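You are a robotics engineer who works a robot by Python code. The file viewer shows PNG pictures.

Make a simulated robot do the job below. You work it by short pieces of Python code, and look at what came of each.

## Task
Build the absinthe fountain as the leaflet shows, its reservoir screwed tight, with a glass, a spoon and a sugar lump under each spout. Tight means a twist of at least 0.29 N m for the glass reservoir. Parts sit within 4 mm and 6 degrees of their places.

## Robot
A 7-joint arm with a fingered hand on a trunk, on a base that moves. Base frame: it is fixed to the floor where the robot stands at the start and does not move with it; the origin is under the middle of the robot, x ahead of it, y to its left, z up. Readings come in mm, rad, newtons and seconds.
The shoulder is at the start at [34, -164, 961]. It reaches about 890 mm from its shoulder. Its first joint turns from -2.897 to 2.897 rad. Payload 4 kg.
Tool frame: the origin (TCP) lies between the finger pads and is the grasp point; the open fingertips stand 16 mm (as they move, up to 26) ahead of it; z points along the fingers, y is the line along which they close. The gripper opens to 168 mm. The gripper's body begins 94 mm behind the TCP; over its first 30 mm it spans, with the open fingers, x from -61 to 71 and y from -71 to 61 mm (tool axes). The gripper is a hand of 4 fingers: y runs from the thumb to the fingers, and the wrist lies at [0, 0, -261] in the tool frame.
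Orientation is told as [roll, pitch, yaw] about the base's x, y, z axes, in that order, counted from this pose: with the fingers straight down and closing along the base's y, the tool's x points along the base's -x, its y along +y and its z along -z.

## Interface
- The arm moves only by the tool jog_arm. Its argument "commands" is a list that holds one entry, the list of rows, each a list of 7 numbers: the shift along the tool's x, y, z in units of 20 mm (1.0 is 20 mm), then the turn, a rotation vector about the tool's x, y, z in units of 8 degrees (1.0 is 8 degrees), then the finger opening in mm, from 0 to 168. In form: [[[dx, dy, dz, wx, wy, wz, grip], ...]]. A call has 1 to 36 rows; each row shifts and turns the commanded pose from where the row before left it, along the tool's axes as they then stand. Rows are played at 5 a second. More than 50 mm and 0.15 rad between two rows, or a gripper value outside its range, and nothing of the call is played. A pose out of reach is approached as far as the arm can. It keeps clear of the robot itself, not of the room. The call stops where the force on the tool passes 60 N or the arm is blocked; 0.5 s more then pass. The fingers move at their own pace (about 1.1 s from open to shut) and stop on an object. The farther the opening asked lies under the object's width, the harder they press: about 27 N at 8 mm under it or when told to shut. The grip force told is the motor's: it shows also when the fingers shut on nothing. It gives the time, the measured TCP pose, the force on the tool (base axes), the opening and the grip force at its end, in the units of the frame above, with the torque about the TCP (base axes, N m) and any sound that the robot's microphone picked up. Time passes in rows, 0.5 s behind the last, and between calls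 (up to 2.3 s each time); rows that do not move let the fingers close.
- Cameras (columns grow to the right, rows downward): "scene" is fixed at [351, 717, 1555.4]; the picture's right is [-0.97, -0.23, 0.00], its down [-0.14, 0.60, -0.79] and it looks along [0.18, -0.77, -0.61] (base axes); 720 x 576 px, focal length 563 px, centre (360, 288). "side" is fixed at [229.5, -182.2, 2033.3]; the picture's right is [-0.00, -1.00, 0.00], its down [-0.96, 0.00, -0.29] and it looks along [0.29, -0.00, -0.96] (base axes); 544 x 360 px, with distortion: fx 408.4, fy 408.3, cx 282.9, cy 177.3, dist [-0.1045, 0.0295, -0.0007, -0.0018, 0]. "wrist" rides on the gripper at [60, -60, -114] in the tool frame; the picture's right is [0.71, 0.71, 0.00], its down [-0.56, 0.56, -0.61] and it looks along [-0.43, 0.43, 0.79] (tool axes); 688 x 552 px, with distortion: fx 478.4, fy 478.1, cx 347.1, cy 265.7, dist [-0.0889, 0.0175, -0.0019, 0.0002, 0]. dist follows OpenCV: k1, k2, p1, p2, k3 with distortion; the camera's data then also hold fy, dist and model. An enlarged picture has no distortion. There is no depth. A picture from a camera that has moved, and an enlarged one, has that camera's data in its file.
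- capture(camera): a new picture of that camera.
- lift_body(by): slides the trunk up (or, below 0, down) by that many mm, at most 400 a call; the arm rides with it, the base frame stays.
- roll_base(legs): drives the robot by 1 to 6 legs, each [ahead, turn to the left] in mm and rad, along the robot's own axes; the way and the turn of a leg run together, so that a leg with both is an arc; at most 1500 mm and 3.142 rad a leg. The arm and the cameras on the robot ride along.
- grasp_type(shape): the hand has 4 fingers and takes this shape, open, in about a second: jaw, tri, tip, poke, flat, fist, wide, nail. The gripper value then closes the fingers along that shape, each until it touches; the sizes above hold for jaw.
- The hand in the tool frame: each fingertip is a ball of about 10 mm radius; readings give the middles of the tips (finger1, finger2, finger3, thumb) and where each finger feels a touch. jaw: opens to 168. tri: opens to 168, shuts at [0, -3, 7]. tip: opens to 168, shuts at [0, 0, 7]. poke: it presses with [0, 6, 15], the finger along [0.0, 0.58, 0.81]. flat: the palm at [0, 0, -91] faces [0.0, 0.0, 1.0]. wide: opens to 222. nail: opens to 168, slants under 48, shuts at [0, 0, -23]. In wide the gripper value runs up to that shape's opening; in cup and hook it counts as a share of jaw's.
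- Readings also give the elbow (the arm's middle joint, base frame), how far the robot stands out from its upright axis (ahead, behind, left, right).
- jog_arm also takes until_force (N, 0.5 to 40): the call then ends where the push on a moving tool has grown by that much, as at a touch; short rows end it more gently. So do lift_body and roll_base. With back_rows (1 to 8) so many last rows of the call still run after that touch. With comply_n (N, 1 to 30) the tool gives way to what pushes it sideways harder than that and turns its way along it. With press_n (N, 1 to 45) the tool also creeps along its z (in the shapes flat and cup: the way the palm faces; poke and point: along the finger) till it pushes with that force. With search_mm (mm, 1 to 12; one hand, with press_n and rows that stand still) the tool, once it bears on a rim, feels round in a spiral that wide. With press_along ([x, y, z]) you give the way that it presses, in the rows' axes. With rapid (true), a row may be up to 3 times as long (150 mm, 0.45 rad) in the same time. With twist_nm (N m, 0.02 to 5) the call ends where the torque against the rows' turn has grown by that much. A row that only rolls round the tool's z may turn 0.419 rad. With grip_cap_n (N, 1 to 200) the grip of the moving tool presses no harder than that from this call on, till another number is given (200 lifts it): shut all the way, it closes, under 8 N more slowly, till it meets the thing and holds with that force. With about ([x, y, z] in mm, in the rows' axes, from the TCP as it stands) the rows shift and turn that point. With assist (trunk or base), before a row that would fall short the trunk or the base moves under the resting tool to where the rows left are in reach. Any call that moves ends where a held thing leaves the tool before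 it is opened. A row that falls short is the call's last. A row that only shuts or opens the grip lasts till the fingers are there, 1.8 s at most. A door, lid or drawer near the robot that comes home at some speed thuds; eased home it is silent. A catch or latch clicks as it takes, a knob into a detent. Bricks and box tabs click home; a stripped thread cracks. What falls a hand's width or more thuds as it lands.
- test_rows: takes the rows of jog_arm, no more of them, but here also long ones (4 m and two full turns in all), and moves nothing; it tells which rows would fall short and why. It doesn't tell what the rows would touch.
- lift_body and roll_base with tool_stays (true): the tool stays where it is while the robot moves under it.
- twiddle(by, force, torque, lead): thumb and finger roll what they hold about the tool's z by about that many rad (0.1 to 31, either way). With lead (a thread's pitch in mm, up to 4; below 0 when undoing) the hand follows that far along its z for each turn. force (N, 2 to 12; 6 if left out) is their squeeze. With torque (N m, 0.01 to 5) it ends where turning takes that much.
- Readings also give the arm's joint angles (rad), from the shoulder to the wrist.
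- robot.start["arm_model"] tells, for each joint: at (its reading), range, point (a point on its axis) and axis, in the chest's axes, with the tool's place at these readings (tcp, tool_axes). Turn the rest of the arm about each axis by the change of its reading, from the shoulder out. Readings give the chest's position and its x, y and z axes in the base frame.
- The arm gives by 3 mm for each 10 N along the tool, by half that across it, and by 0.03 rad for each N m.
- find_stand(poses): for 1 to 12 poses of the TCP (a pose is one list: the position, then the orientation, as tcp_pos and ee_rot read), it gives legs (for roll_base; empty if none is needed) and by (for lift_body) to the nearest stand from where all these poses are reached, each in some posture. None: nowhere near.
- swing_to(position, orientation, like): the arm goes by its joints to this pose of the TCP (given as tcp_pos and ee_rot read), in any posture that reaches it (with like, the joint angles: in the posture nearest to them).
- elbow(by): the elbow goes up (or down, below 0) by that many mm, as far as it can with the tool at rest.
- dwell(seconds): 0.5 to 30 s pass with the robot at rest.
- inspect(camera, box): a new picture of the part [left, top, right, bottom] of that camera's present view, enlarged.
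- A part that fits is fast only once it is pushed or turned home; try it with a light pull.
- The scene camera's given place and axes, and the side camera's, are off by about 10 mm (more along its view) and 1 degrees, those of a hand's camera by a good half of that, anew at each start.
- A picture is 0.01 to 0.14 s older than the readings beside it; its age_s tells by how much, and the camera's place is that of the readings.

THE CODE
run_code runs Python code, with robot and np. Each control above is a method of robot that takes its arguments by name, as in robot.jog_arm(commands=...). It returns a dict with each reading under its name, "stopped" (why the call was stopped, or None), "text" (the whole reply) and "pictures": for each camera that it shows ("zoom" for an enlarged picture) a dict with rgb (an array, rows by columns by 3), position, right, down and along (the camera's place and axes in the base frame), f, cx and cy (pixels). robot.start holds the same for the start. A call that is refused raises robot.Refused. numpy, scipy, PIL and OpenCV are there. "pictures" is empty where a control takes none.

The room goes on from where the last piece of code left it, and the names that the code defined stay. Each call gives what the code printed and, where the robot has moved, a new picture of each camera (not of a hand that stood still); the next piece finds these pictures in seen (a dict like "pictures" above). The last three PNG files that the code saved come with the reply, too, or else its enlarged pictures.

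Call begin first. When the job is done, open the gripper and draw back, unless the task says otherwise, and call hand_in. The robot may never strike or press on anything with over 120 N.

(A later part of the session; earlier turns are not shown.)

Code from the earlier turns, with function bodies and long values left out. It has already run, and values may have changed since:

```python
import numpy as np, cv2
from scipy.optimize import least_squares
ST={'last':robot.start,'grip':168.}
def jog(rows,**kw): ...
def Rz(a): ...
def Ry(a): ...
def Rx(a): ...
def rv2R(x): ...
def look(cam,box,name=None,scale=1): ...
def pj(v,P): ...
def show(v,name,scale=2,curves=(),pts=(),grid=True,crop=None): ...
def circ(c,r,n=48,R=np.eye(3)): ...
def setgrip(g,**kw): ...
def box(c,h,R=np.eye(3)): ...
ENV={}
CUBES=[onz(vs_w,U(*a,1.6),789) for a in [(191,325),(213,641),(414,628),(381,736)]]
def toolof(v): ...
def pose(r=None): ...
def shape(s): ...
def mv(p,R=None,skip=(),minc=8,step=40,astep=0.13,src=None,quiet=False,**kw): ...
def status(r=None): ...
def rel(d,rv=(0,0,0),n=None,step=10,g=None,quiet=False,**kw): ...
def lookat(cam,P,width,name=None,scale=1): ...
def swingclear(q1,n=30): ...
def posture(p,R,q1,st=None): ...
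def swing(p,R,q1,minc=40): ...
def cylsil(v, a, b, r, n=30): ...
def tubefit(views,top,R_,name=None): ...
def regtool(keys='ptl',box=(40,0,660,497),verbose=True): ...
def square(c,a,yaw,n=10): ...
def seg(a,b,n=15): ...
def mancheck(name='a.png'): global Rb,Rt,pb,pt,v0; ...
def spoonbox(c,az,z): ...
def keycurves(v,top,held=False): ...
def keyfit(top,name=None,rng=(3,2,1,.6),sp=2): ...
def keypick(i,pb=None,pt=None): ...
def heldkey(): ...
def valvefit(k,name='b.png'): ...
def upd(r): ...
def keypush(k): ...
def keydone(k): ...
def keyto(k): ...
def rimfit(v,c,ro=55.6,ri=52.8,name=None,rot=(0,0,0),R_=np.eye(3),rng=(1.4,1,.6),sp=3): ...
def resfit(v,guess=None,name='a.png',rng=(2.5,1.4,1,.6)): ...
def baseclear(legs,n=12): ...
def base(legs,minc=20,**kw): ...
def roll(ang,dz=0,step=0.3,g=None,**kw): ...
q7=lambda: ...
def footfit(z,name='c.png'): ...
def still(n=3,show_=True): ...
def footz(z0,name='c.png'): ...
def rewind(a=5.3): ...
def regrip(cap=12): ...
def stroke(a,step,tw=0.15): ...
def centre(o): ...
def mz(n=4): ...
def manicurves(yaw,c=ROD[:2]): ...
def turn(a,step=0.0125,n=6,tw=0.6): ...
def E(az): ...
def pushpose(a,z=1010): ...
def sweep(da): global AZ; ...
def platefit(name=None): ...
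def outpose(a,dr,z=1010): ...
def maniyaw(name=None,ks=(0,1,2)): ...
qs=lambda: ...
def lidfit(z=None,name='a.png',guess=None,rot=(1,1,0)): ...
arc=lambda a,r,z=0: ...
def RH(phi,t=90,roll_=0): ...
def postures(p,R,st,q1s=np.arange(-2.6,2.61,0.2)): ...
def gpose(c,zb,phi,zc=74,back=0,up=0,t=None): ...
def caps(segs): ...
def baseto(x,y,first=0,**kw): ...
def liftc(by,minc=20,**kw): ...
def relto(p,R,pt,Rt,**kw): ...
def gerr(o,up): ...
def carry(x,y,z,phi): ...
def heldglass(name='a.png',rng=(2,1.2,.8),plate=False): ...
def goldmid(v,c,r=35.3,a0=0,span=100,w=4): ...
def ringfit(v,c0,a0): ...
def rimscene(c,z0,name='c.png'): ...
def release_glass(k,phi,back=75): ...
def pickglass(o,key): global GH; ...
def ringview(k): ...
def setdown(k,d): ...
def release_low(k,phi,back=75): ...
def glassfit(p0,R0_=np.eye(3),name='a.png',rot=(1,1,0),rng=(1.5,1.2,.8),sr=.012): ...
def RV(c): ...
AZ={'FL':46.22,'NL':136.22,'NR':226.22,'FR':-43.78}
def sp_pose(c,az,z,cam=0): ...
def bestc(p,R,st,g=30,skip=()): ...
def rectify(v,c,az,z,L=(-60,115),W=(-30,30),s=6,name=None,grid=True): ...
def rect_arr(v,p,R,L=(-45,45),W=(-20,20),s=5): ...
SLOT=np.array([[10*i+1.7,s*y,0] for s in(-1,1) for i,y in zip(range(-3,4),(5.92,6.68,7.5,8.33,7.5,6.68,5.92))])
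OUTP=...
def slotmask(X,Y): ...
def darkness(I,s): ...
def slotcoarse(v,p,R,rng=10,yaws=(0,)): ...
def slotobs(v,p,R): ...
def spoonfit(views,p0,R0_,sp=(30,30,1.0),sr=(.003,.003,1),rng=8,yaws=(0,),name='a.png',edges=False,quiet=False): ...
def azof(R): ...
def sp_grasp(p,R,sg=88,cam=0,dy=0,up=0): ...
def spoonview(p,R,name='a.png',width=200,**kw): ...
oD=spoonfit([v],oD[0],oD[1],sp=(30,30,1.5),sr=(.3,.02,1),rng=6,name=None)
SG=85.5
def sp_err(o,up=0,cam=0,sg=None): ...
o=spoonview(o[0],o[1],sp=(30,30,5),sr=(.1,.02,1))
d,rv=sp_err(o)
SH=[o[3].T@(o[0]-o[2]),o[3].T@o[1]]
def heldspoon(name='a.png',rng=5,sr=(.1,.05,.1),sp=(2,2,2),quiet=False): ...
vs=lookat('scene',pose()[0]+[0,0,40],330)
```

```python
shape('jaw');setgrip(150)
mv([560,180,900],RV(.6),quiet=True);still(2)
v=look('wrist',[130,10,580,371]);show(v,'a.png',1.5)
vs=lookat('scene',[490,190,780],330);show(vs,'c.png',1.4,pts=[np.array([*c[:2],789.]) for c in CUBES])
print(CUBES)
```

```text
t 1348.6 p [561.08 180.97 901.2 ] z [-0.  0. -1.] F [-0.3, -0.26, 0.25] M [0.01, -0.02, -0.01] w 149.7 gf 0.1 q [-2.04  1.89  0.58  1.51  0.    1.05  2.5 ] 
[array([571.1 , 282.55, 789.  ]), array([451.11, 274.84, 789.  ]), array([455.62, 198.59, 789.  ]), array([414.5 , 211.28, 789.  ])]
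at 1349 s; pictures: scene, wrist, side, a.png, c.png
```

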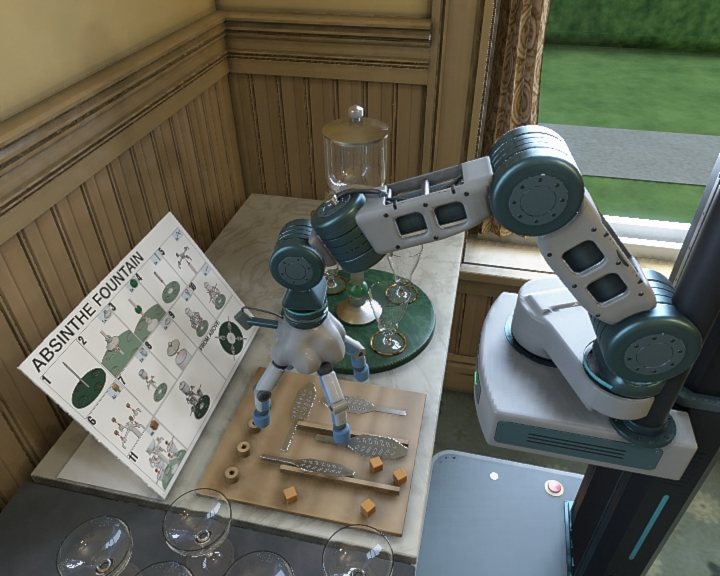

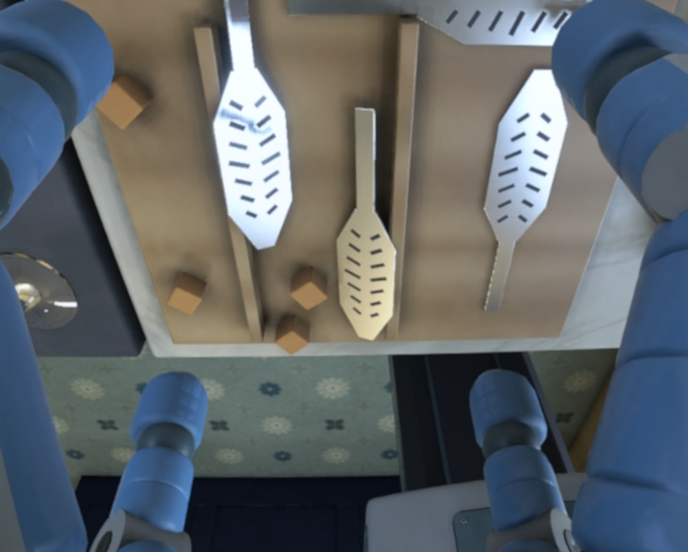

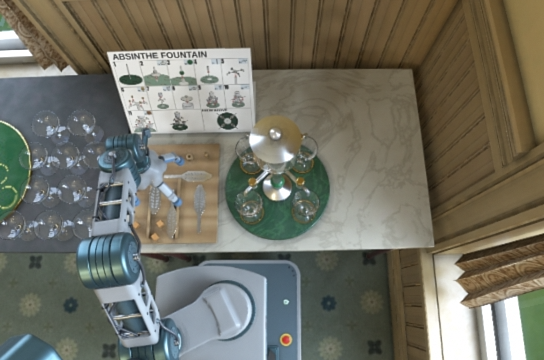

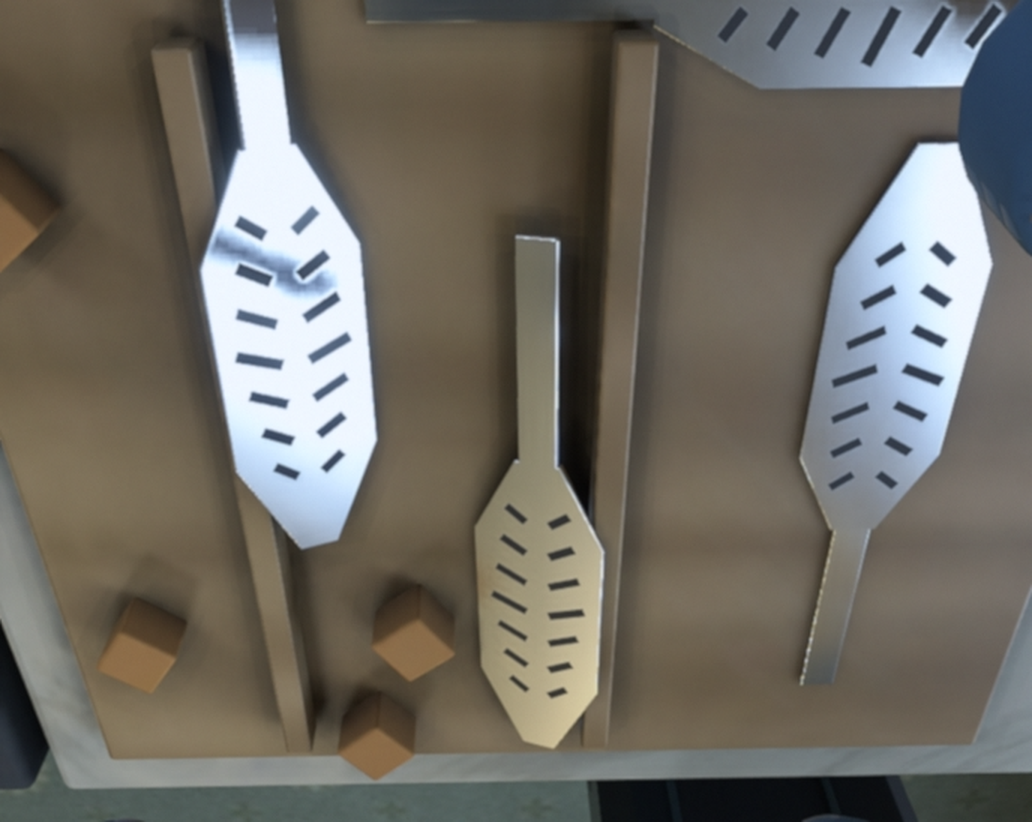

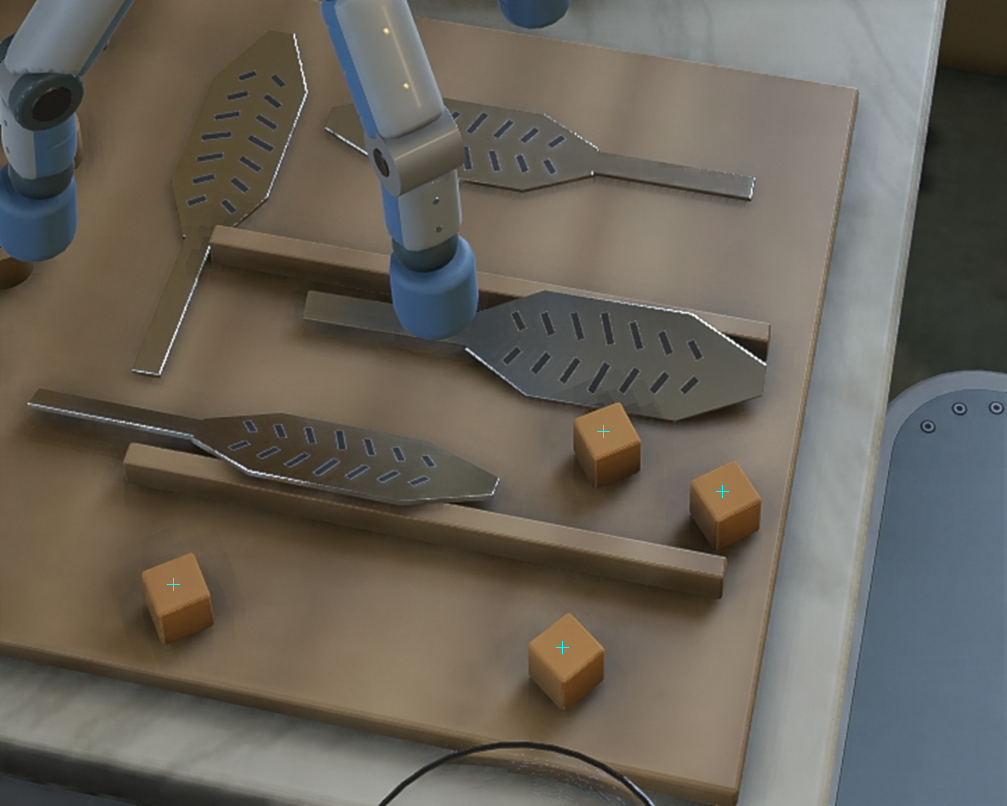

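```python
vv=v
oC=spoonfit([vv],*slotcoarse(vv,np.array([463,163,780.]),Rz(1)@Rx(-24),10,(-2,0,2))[1:],sp=(30,30,1.5),sr=(.3,.02,1),rng=0,name=None)
oD=spoonfit([vv],oD[0],oD[1],sp=(30,30,1.5),sr=(.3,.02,1),rng=6,name=None)
oB=spoonfit([vv],[532,82,773.5],Rz(181),sp=(30,30,1),rng=8,name=None)
ENV['spC']=box(np.array([*(oC[0][:2]+[26,0]),779.]),[80,18,9],Rz(azof(oC[1])))
MISHAPS=['spoon D tipped off its rail (cause unknown)','spoon C dropped ~10 cm on board (my error)']
setgrip(36)
mv([510,120,900],RV(90),quiet=True)
mv(*sp_grasp(*oB,sg=SG,up=80),quiet=True)
mv(*sp_grasp(*oB,sg=SG,up=25),step=20);still(2)
o=spoonview(*oB,sp=(30,30,5));print(sp_err(o,up=25))
```

```text
spoon [460.56 164.33 779.94] az 2.08 pitch -12.6 roll -363.5 mrad ncc 1.00 n [14] e 0.028
spoon [537.36 223.02 781.76] az 0.79 pitch 0.2 roll 415.9 mrad ncc 0.92 n [14] e 0.032
spoon [532.28  80.83 774.35] az -178.52 pitch 0.4 roll -1.1 mrad ncc 0.95 n [14] e 0.040
t 1357.9 p [445.9   79.04 803.4 ] z [-0.   -0.01 -1.  ] F [-0.7, 0.1, 0.6] M [0.01, 0.05, -0.01] w 35.3 gf 0.0 q [-1.9   2.04  0.4   2.25  0.01  0.5  -0.94] 
   clr [(14.8, 'board', 'f3t', 1.0), (15.8, 'spB', 'f2t', 1.0)]
t 1358.4 p [445.6   79.24 803.8 ] z [-0.   -0.01 -1.  ] F [0.03, 0.1, -0.14] M [0.04, -0.02, -0.01] w 35.3 gf 0.1 q [-1.9   2.04  0.4   2.25  0.01  0.5  -0.94] 
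spoon [533.41  80.   773.05] az -178.59 pitch 0.4 roll 2.3 mrad ncc 0.95 n [14] e 0.035
(array([ 2.81, -0.27, -0.68]), array([ 0.01, -0.  ,  0.01]))
at 1358 s; pictures: scene, wrist, side, a.png
```

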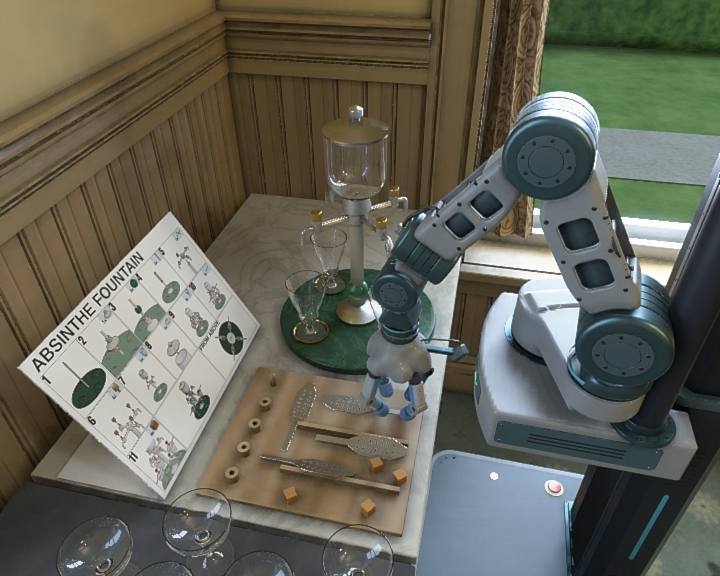

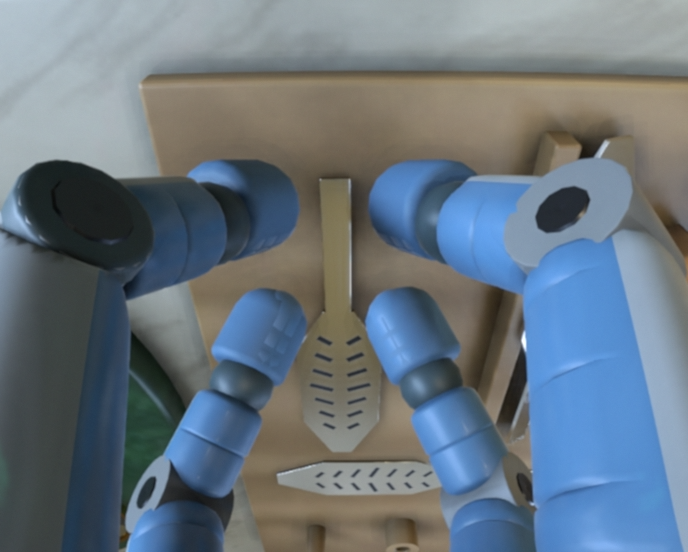

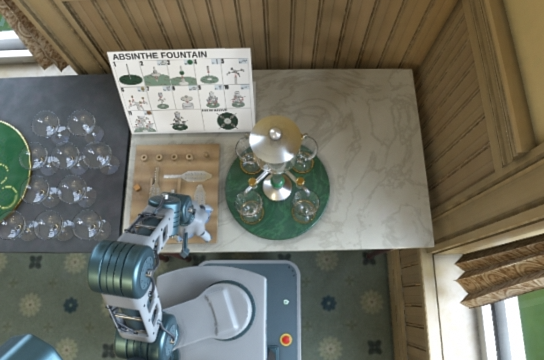

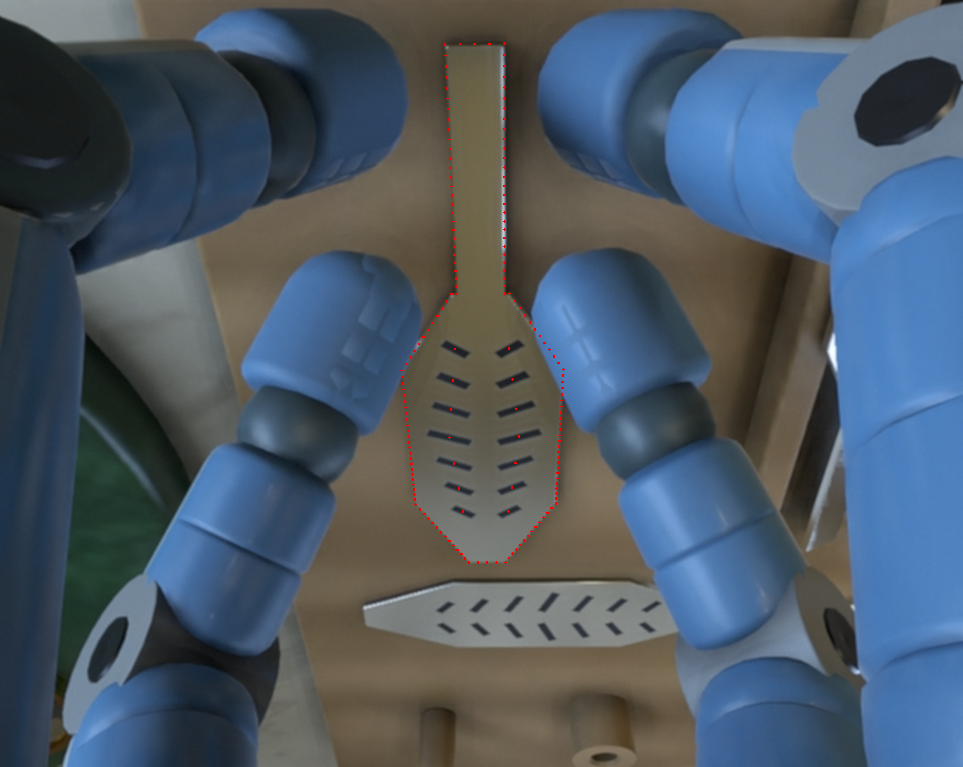

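```python
d,rv=sp_err(o,up=13);rel(d,rv,step=4,quiet=True,until_force=2.5);still(2,False)
o=spoonview(o[0],o[1],sp=(30,30,5),name=None);d,rv=sp_err(o,up=13);print(d,rv*1000)
rel([d[0],d[1],0],rv*[0,0,1],n=1,quiet=True)
rel([0,0,-10],step=0.7,until_force=2,quiet=True);still(3);print(ST['last']['fingertips'])
o=spoonview(o[0],o[1],sp=(30,30,5));print(sp_err(o),'top in tool',o[3].T@(o[0]+o[1][:,0]*SG-o[2]))
```

```text
spoon [532.36  80.65 773.03] az -178.57 pitch 0.7 roll 3.9 mrad ncc 0.95 n [14] e 0.028
[0.26 0.19 0.16] [0.26 1.99 0.78]
t 1362.8 p [449.1   81.04 788.3 ] z [ 0. -0. -1.] F [0.7, -0.7, 0.9] M [0.01, 0.01, 0.02] w 35.3 gf 0.0 q [-1.89  2.04  0.46  2.25  0.    0.43 -0.95] STOP: stopped in row 9: the force on the tool changed by as much as was asked; the commanded pose now lies on the row's line, as far along as the tool got
    stopped in row 9 : the force on the tool changed by as much as was asked; the commanded pose now lies on the row's line, as far along as the tool got
t 1363.4 p [449.1   81.14 788.3 ] z [ 0. -0. -1.] F [0.4, -0.14, 0.65] M [-0.03, 0.01, 0.01] w 35.3 gf 0.0 q [-1.89  2.04  0.46  2.25  0.    0.43 -0.95] 
[[26.6, -0.6, 6.5], [0.6, 26.2, 6.7], [-27.3, -0.4, 8.0], [0.7, -26.8, 6.7]]
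spoon [533.67  81.06 774.15] az -178.70 pitch -0.1 roll 5.2 mrad ncc 0.93 n [14] e 0.027
(array([-1.03, -0.65, -8.47]), array([0., 0., 0.])) top in tool [ 0.35 -1.21 14.48]
at 1363 s; pictures: scene, wrist, side, a.png
```

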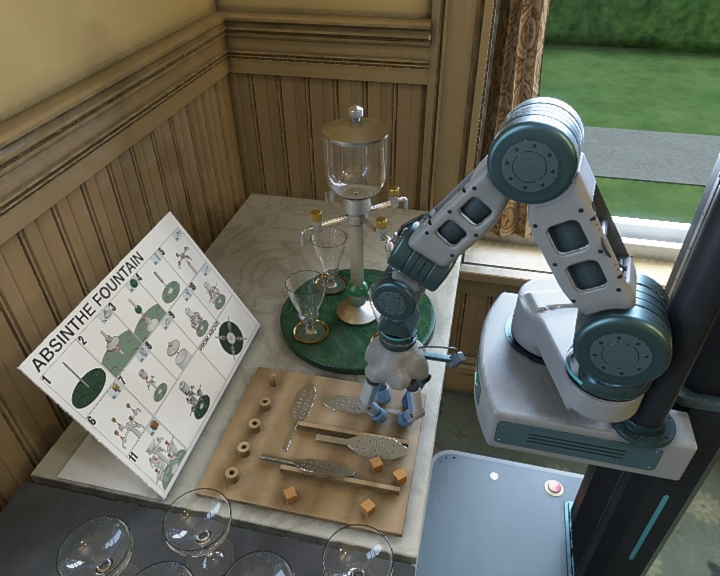

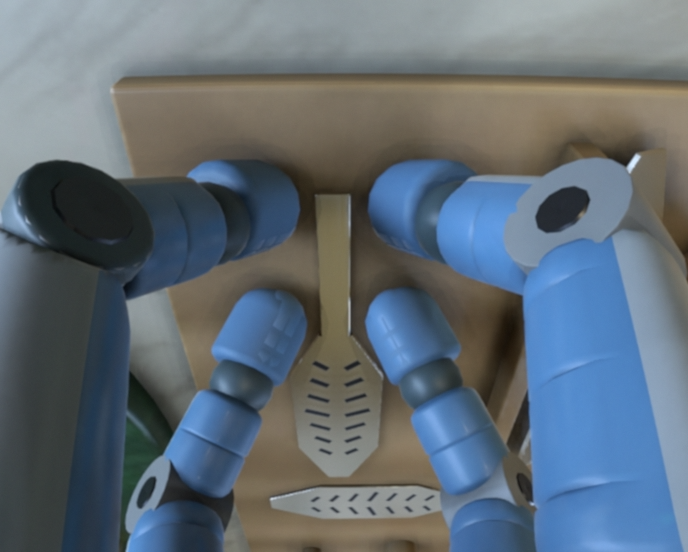

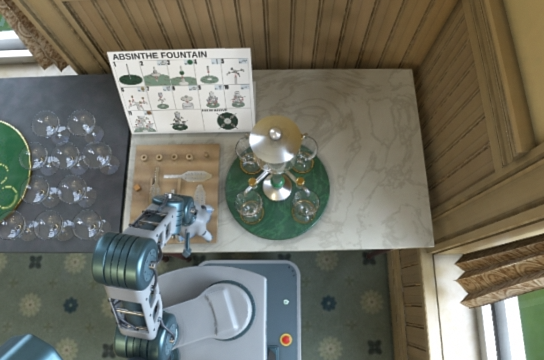

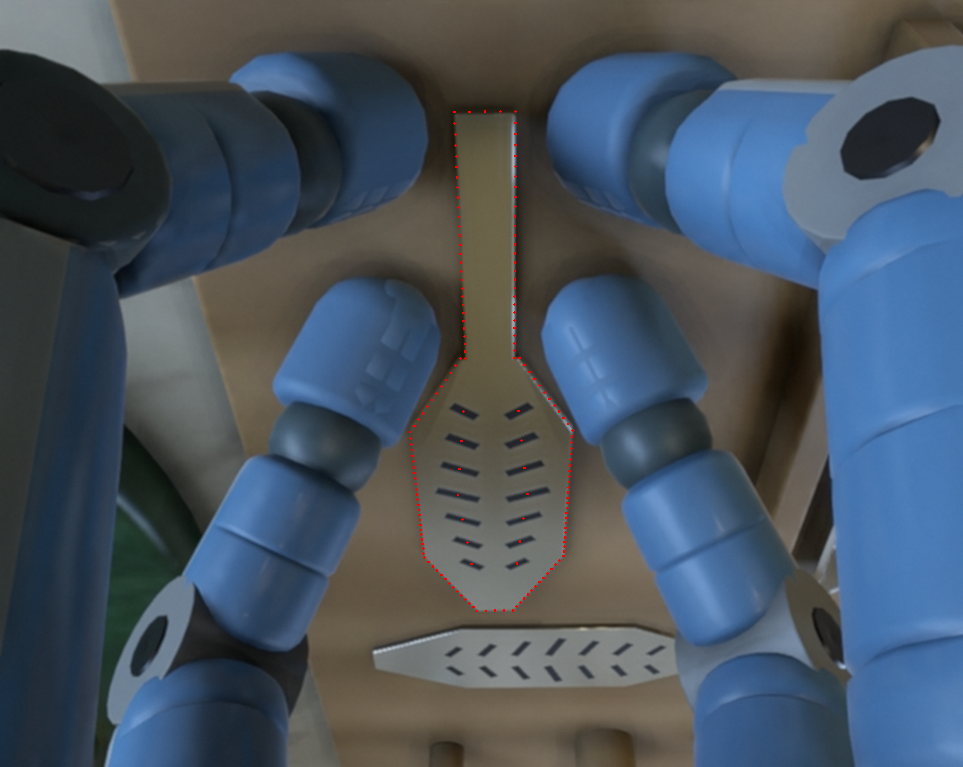

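```python
SH=[o[3].T@(o[0]-o[2]),o[3].T@o[1]]
r=jog([[0,0,0,0,0,0,36]]*3,press_n=3);status()
r=jog([[0,0,0,0,0,0,0]]*10,press_n=3,grip_cap_n=5);status();print(ST['last']['fingertips'])
h=heldspoon('b.png')
rel([0,0,16],step=8,quiet=True);still(3);print(ST['last']['fingertips'])
v=lookat('wrist',h[0]+h[1][:,0]*25,190);pt,Rt=toolof(v)
print('if held',slotcoarse(v,pt+Rt@SH[0],Rt@SH[1],4)[0],'if left',slotcoarse(v,h[0],h[1],4)[0])
show(v,'a.png',1.3,[h[0]+OUTP@h[1].T]);vs=lookat('scene',[480,80,785],200);show(vs,'c.png',1.2)
```

```text
t 1364.2 p [449.1   81.14 788.2 ] z [ 0. -0. -1.] F [0.08, -0.47, 1.82] M [-0.04, -0.02, -0.01] w 35.6 gf 0.2 q [-1.89  2.04  0.46  2.25  0.    0.43 -0.95] 
    touch : [[28.0, -0.8, 18.1], None, [-29.0, -0.9, 18.0], [2.9, -28.7, 17.5]]
t 1366.4 p [449.8   80.24 789.9 ] z [ 0. -0. -1.] F [0.15, -0.73, 3.41] M [-0.02, -0.01, -0.02] w 1.5 gf 4.8 q [-1.89  2.04  0.45  2.25  0.    0.44 -0.96] 
    touch : [[13.3, -4.6, 16.8], [-5.6, 11.8, 15.5], [-10.6, 3.1, 16.3], [3.2, -10.2, 15.0]]
[[12.8, -0.4, 6.7], [1.0, 13.3, 6.0], [-11.5, -0.1, 8.4], [0.3, -10.8, 7.2]]
held spoon [532.63  79.31 772.49] az -179.58 pitch -0.9 roll 6.9 ncc 0.94 n 14 e 0.030 grip pt in tool [ 1.28 -0.43 15.78] tcp [448.3   78.14 788.2 ]
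t 1367.9 p [449.2   80.44 802.5 ] z [ 0. -0. -1.] F [-0.04, 0.02, -0.25] M [0.0, 0.03, 0.0] w 1.6 gf 5.3 q [-1.88  2.04  0.41  2.25  0.    0.48 -0.96] 
    touch : [[12.5, -5.0, 17.3], [-5.1, 11.6, 15.8], [-9.6, 3.3, 14.6], [2.5, -9.4, 15.1]]
[[12.8, -0.4, 6.7], [1.0, 13.3, 6.0], [-11.5, -0.1, 8.4], [0.3, -10.8, 7.2]]
if held 0.94760025 if left 0.18983136
at 1368 s; pictures: scene, wrist, side, b.png, a.png, c.png
```

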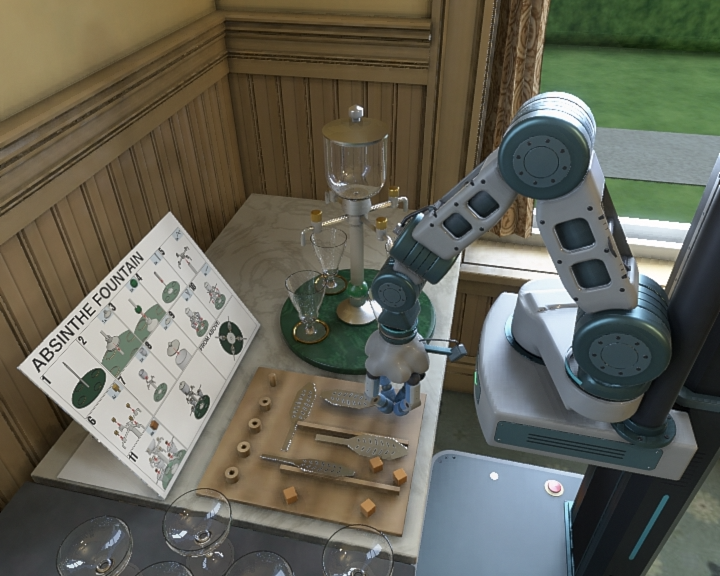

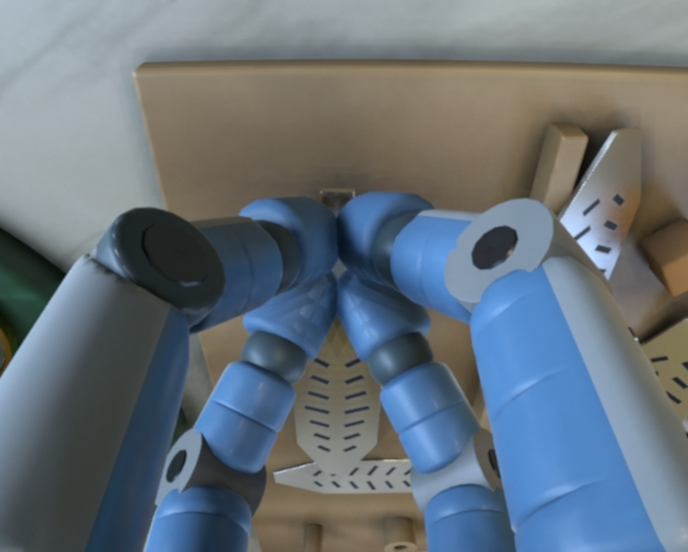

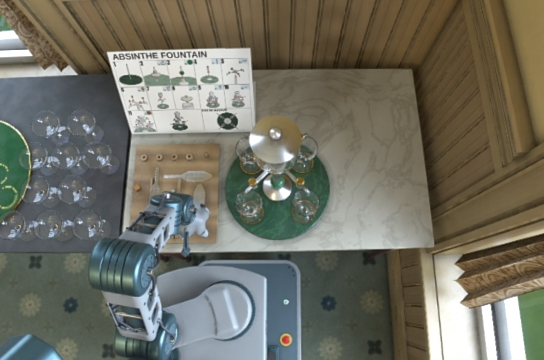

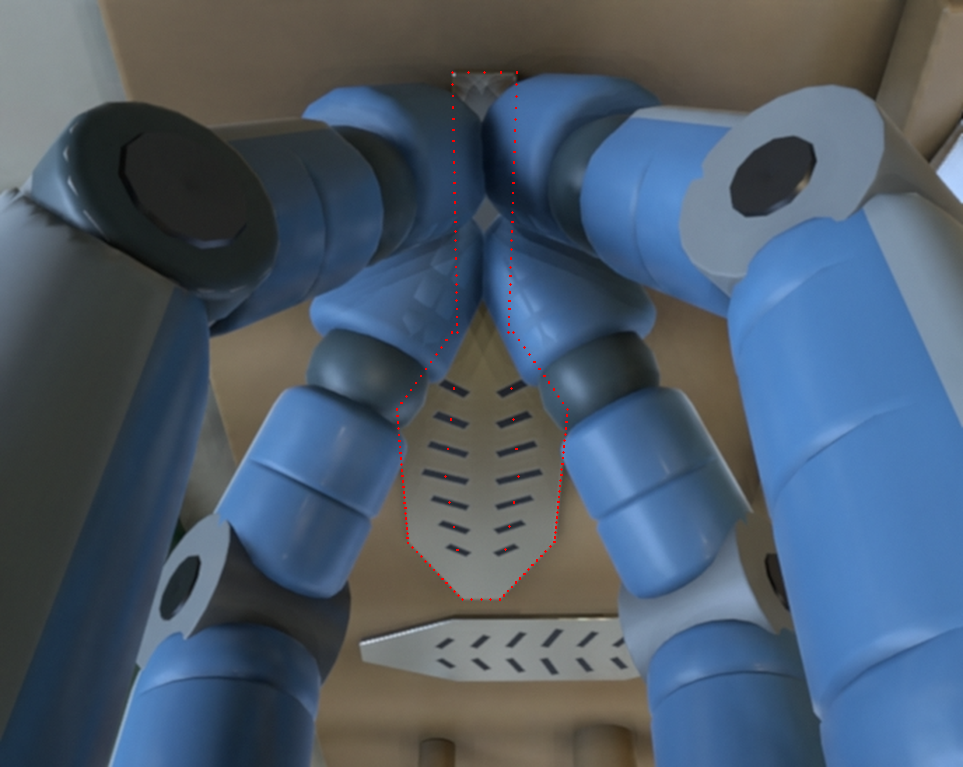

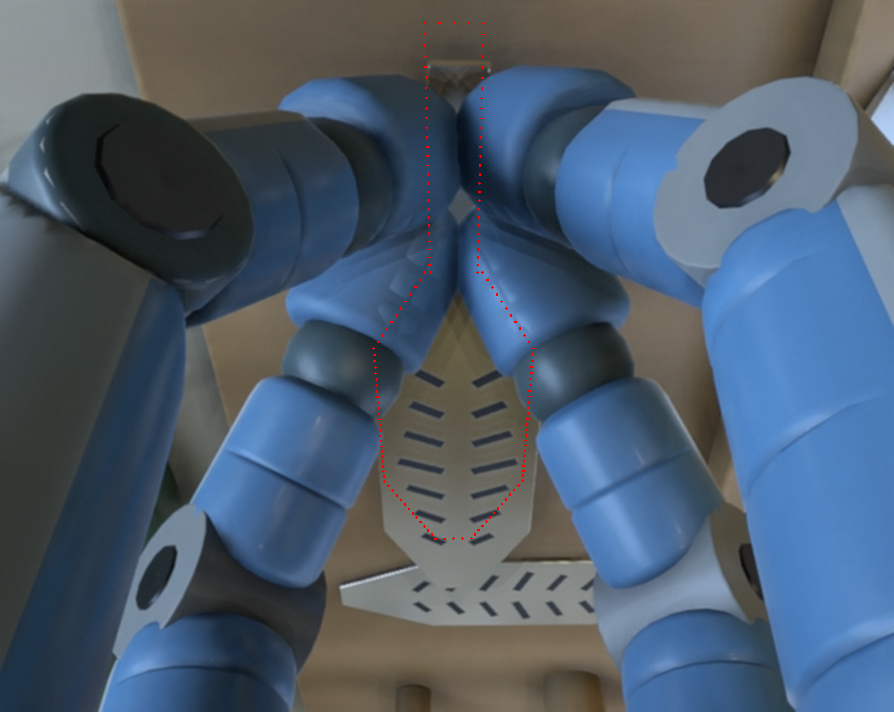

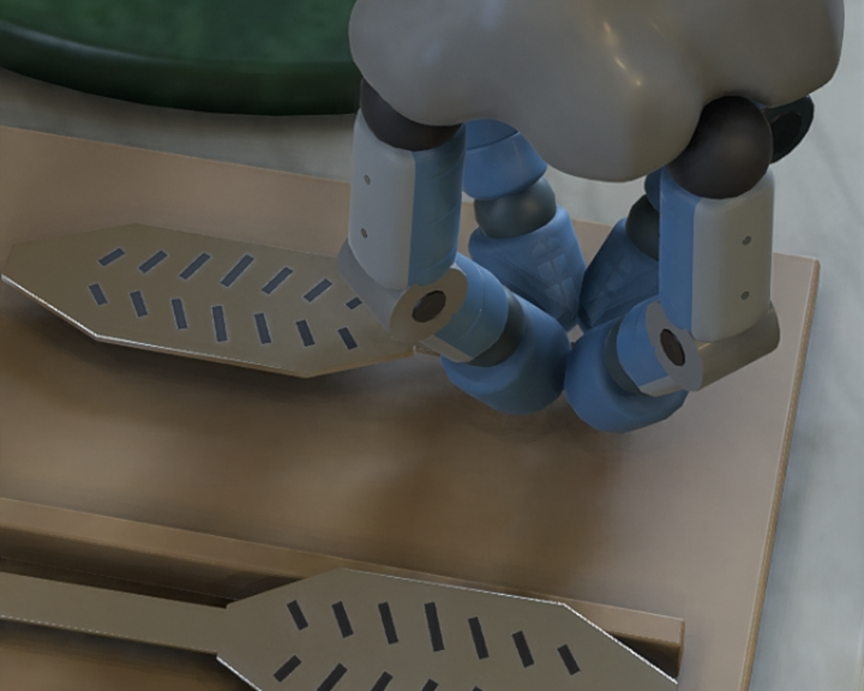

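```python
h=heldspoon(None)
upd(robot.dwell(seconds=8));print(ST['last'].get('touch'),ST['last'].get('mean force'))
h=heldspoon(None)
rel([0,-20,5],step=20,quiet=True);rel([0,20,-5],step=20,quiet=True);still(2)
h=heldspoon('a.png')
```

```text
held spoon [532.17  80.3  787.42] az -179.60 pitch 3.2 roll 2.5 ncc 0.95 n 14 e 0.033 grip pt in tool [ 1.19 -0.41 15.87] tcp [447.8   79.19 803.57]
[[12.1, -5.0, 17.0], [-6.0, 12.1, 16.4], [-10.3, 3.3, 15.3], [3.4, -9.8, 15.2]] [-0.03, 0.06, -0.17]
held spoon [532.15  80.34 787.4 ] az -179.58 pitch 2.9 roll 2.3 ncc 0.96 n 14 e 0.028 grip pt in tool [ 1.13 -0.36 15.92] tcp [447.7   79.2  803.57]
t 1378.0 p [448.9   78.94 803.6 ] z [ 0. -0. -1.] F [0.16, -0.11, -0.32] M [0.0, 0.04, 0.03] w 1.6 gf 5.0 q [-1.87  2.03  0.4   2.26  0.    0.48 -0.96] 
    touch : [[12.7, -4.9, 16.6], [-4.5, 11.9, 16.4], [-9.8, 2.7, 14.9], [2.9, -10.1, 14.8]]
held spoon [532.72  79.98 787.59] az -179.52 pitch 3.4 roll 1.6 ncc 0.96 n 14 e 0.033 grip pt in tool [ 1.05 -0.33 15.99] tcp [448.2   78.8  803.87]
at 1378 s; pictures: scene, wrist, side, a.png
```

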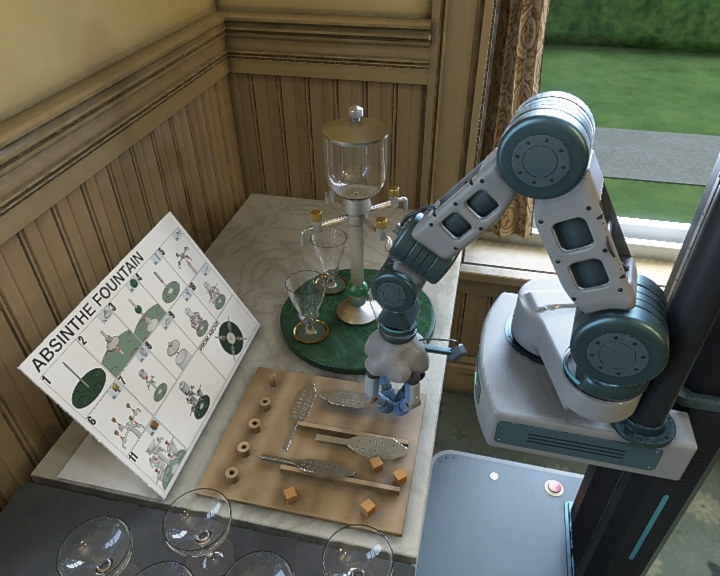

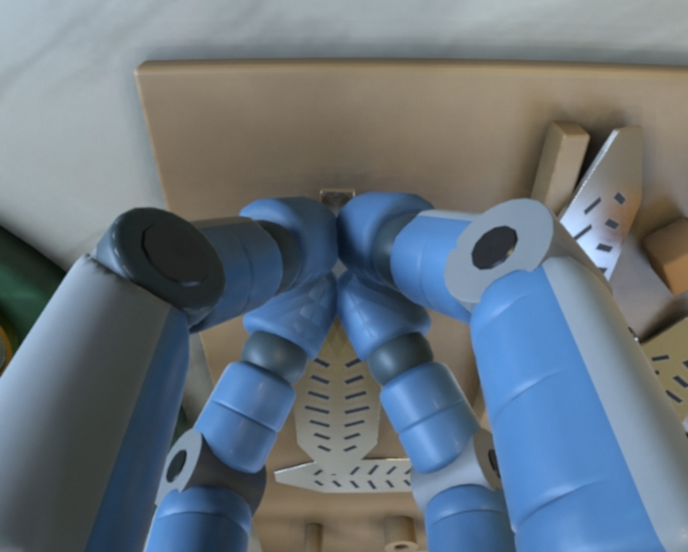

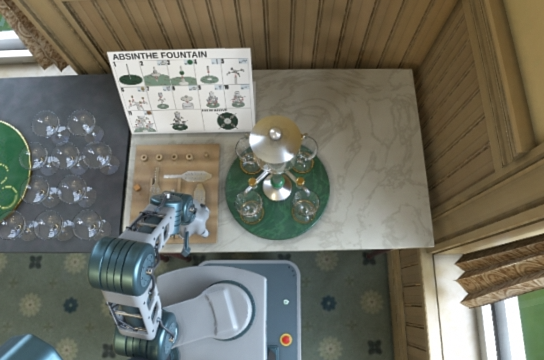

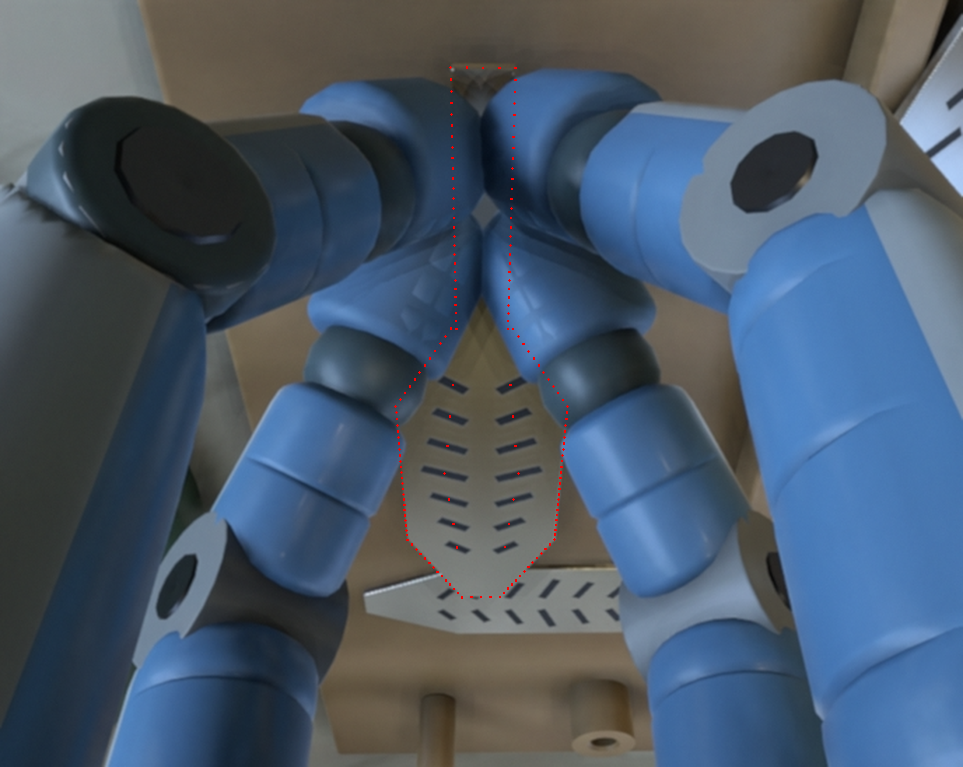

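```python
def spoonheld():
    P=np.array([[x,y,-1] for x in(-46,-35) for y in(-3,3)]+[[x,y,-1] for x in(-22,-11,0,11,22) for y in(-13,0,13)]+[[35,-7,-1],[35,7,-1]]+[[x,0,-1] for x in(48,60,70,100)],float)
    ST['held']=np.c_[SH[0]+P@SH[1].T,np.full(len(P),5.)]
def sp_to(c,az,z,level=True):
    R=Rz(az)@SH[1].T;return np.array([c[0],c[1],z])-R@SH[0],R
def sp_tcp(x,y,az,z):
    R=Rz(az)@SH[1].T;return np.array([x,y,z-(R@SH[0])[2]]),R
GC={'FL':np.array([657.4,-83.35]),'FR':np.array([659.75,-246.2]),'NL':np.array([495.3,-87.]),'NR':np.array([495.95,-249.6])}
ENV.pop('spB');spoonheld()
mv(*sp_tcp(470,100,180,850),step=25,quiet=True)
mv(*sp_tcp(560,140,113,900),step=30,astep=.1,quiet=True)
mv(*sp_tcp(650,100,55,935),step=30,astep=.1,quiet=True)
h=heldspoon(None)
mv(*sp_to(GC['FL'],AZ['FL'],935),step=20);still(2)
h=heldspoon('a.png')
```

```text
held spoon [599.7   32.11 935.25] az 55.56 pitch 11.9 roll -15.6 ncc 0.92 n 14 e 0.034 grip pt in tool [ 1.17 -1.01 15.16] tcp [647.14 101.46 951.44]
t 1386.6 p [716.62 -22.75 950.3 ] z [-0.02  0.   -1.  ] F [-0.3, 0.1, 0.2] M [-0.03, -0.05, 0.04] w 1.6 gf 4.6 q [-1.02  1.32  0.58  1.36  0.01  1.22  1.23] 
    touch : [[11.6, -5.1, 17.5], [-4.6, 11.8, 15.5], [-10.3, 3.4, 14.9], [2.5, -9.5, 15.5]]
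   clr [(20.7, 'gFL', 'held', 0.92), (41.6, 'manifold', 'palm', 1.0)]
t 1387.4 p [716.32 -22.75 950.1 ] z [-0.03 -0.   -1.  ] F [-0.42, -0.01, -0.25] M [-0.01, -0.01, 0.01] w 1.6 gf 5.1 q [-1.02  1.31  0.58  1.36  0.02  1.23  1.23] 
    touch : [[11.9, -5.3, 16.7], [-4.7, 12.2, 15.6], [-10.0, 2.7, 14.9], [2.0, -10.9, 15.2]]
held spoon [655.96 -86.52 933.32] az 46.09 pitch -2.9 roll 2.8 ncc 0.91 n 14 e 0.040 grip pt in tool [ 0.46  0.1  16.62] tcp [715.21 -24.83 949.7 ]
at 1387 s; pictures: scene, wrist, side, a.png
```

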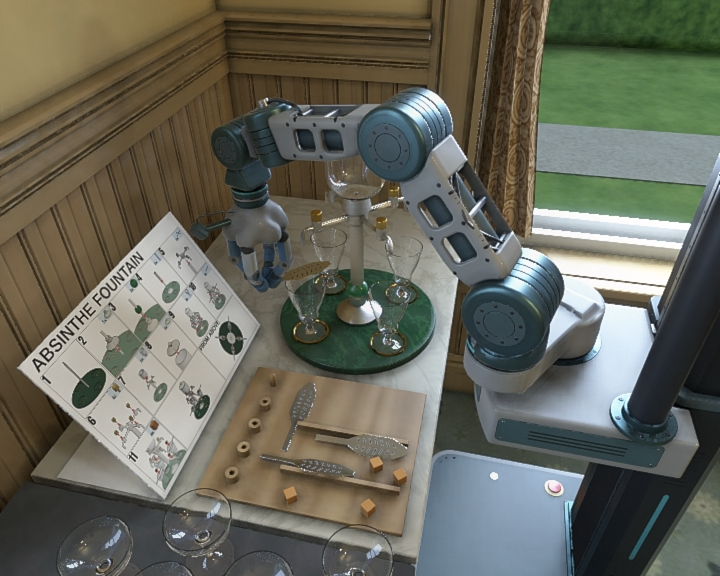

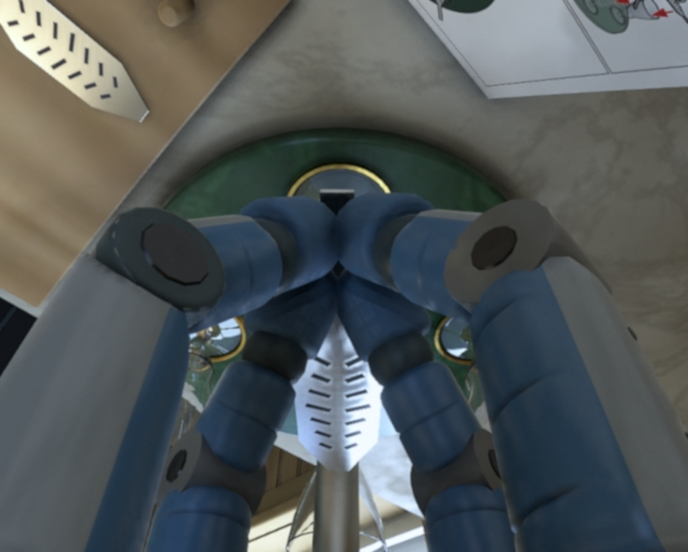

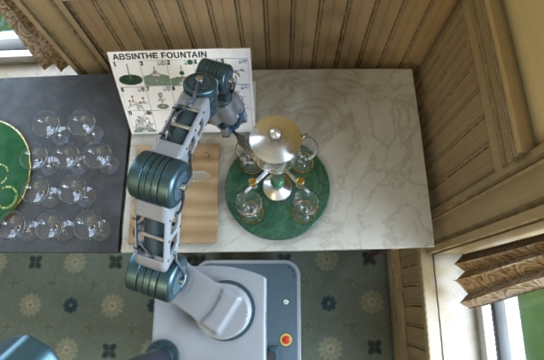

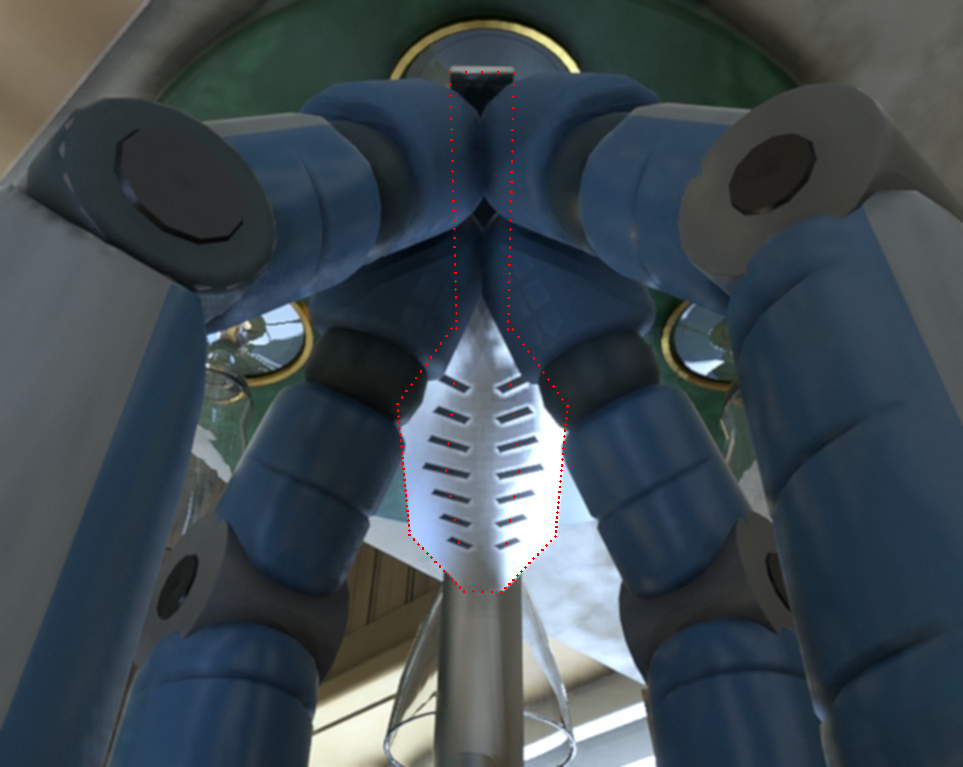

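```python
def levelSH(g=None):
    # spoon is level in the tool, as at the pick
    a=SH[1][:,0].copy();a[2]=0;a/=np.linalg.norm(a);z=np.array([0,0,-1.]);gp=SH[0]+SH[1][:,0]*SG if g is None else np.array(g,float)
    SH[1]=np.c_[a,np.cross(z,a),z];SH[0]=gp-a*SG
levelSH([1.0,-0.35,15.95]);spoonheld()
ZR=907.8
mv(*sp_to(GC['FL']+[0.5,1.0],AZ['FL'],ZR+2+6),step=5,minc=0,skip=('gFL',));still(2)
pt,Rt=pose();ps=pt+Rt@SH[0];Rs=Rt@SH[1];print('by arm',ps,azof(Rs))
vc=lookat('scene',ps+Rs[:,0]*15,190);vt=lookat('side',ps+Rs[:,0]*15,200)
oc=spoonfit([vc],ps,Rs,sp=(30,30,0.01),rng=6,name=None)
show(vc,'c.png',1.4,[oc[0]+OUTP@oc[1].T,circ([*GC['FL'],ZR],38.85,60)])
show(vt,'b.png',1.8,[oc[0]+OUTP@oc[1].T,circ([*GC['FL'],ZR],38.85,60)])
v=regtool();pt,Rt=toolof(v);print('by wrist registration',pt+Rt@SH[0],azof(Rt@SH[1]))
```

```text
t 1388.6 p [716.42 -23.25 930.9 ] z [ 0.  0. -1.] F [-0.3, 0.3, -1.3] M [0.07, -0.03, 0.03] w 1.8 gf 5.5 q [-1.04  1.35  0.59  1.4  -0.    1.15  1.24] 
    touch : [[12.4, -5.4, 17.5], [-5.3, 11.9, 16.4], [-10.7, 3.4, 15.5], [3.2, -10.4, 14.5]]
   clr [(30.2, 'manifold', 'palm', 1.0), (49.5, 'vkey0', 'palm', 1.0)]
t 1389.1 p [716.32 -23.05 930.7 ] z [ 0.  0. -1.] F [-0.11, -0.12, -0.11] M [0.0, -0.02, -0.01] w 1.8 gf 4.9 q [-1.04  1.35  0.59  1.41 -0.    1.15  1.24] 
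    touch : [[11.2, -5.2, 16.4], [-6.2, 12.0, 16.2], [-10.2, 2.1, 14.8], [2.8, -9.3, 14.3]]
by arm [657.89 -84.14 914.75] 45.9705693428773
spoon [657.01 -84.79 914.75] az 46.41 pitch 22.2 roll -18.9 mrad ncc 0.88 n [14] e 0.039
reg [-0.23 -1.65  0.17 -1.05 -0.24 -0.17] {'p': (0, 1), 't': (23, 27), 'l': (5, 6)} med 0.28
by wrist registration [656.52 -85.08 916.15] 46.05147904545333
at 1389 s; pictures: scene, wrist, side, c.png, b.png
```

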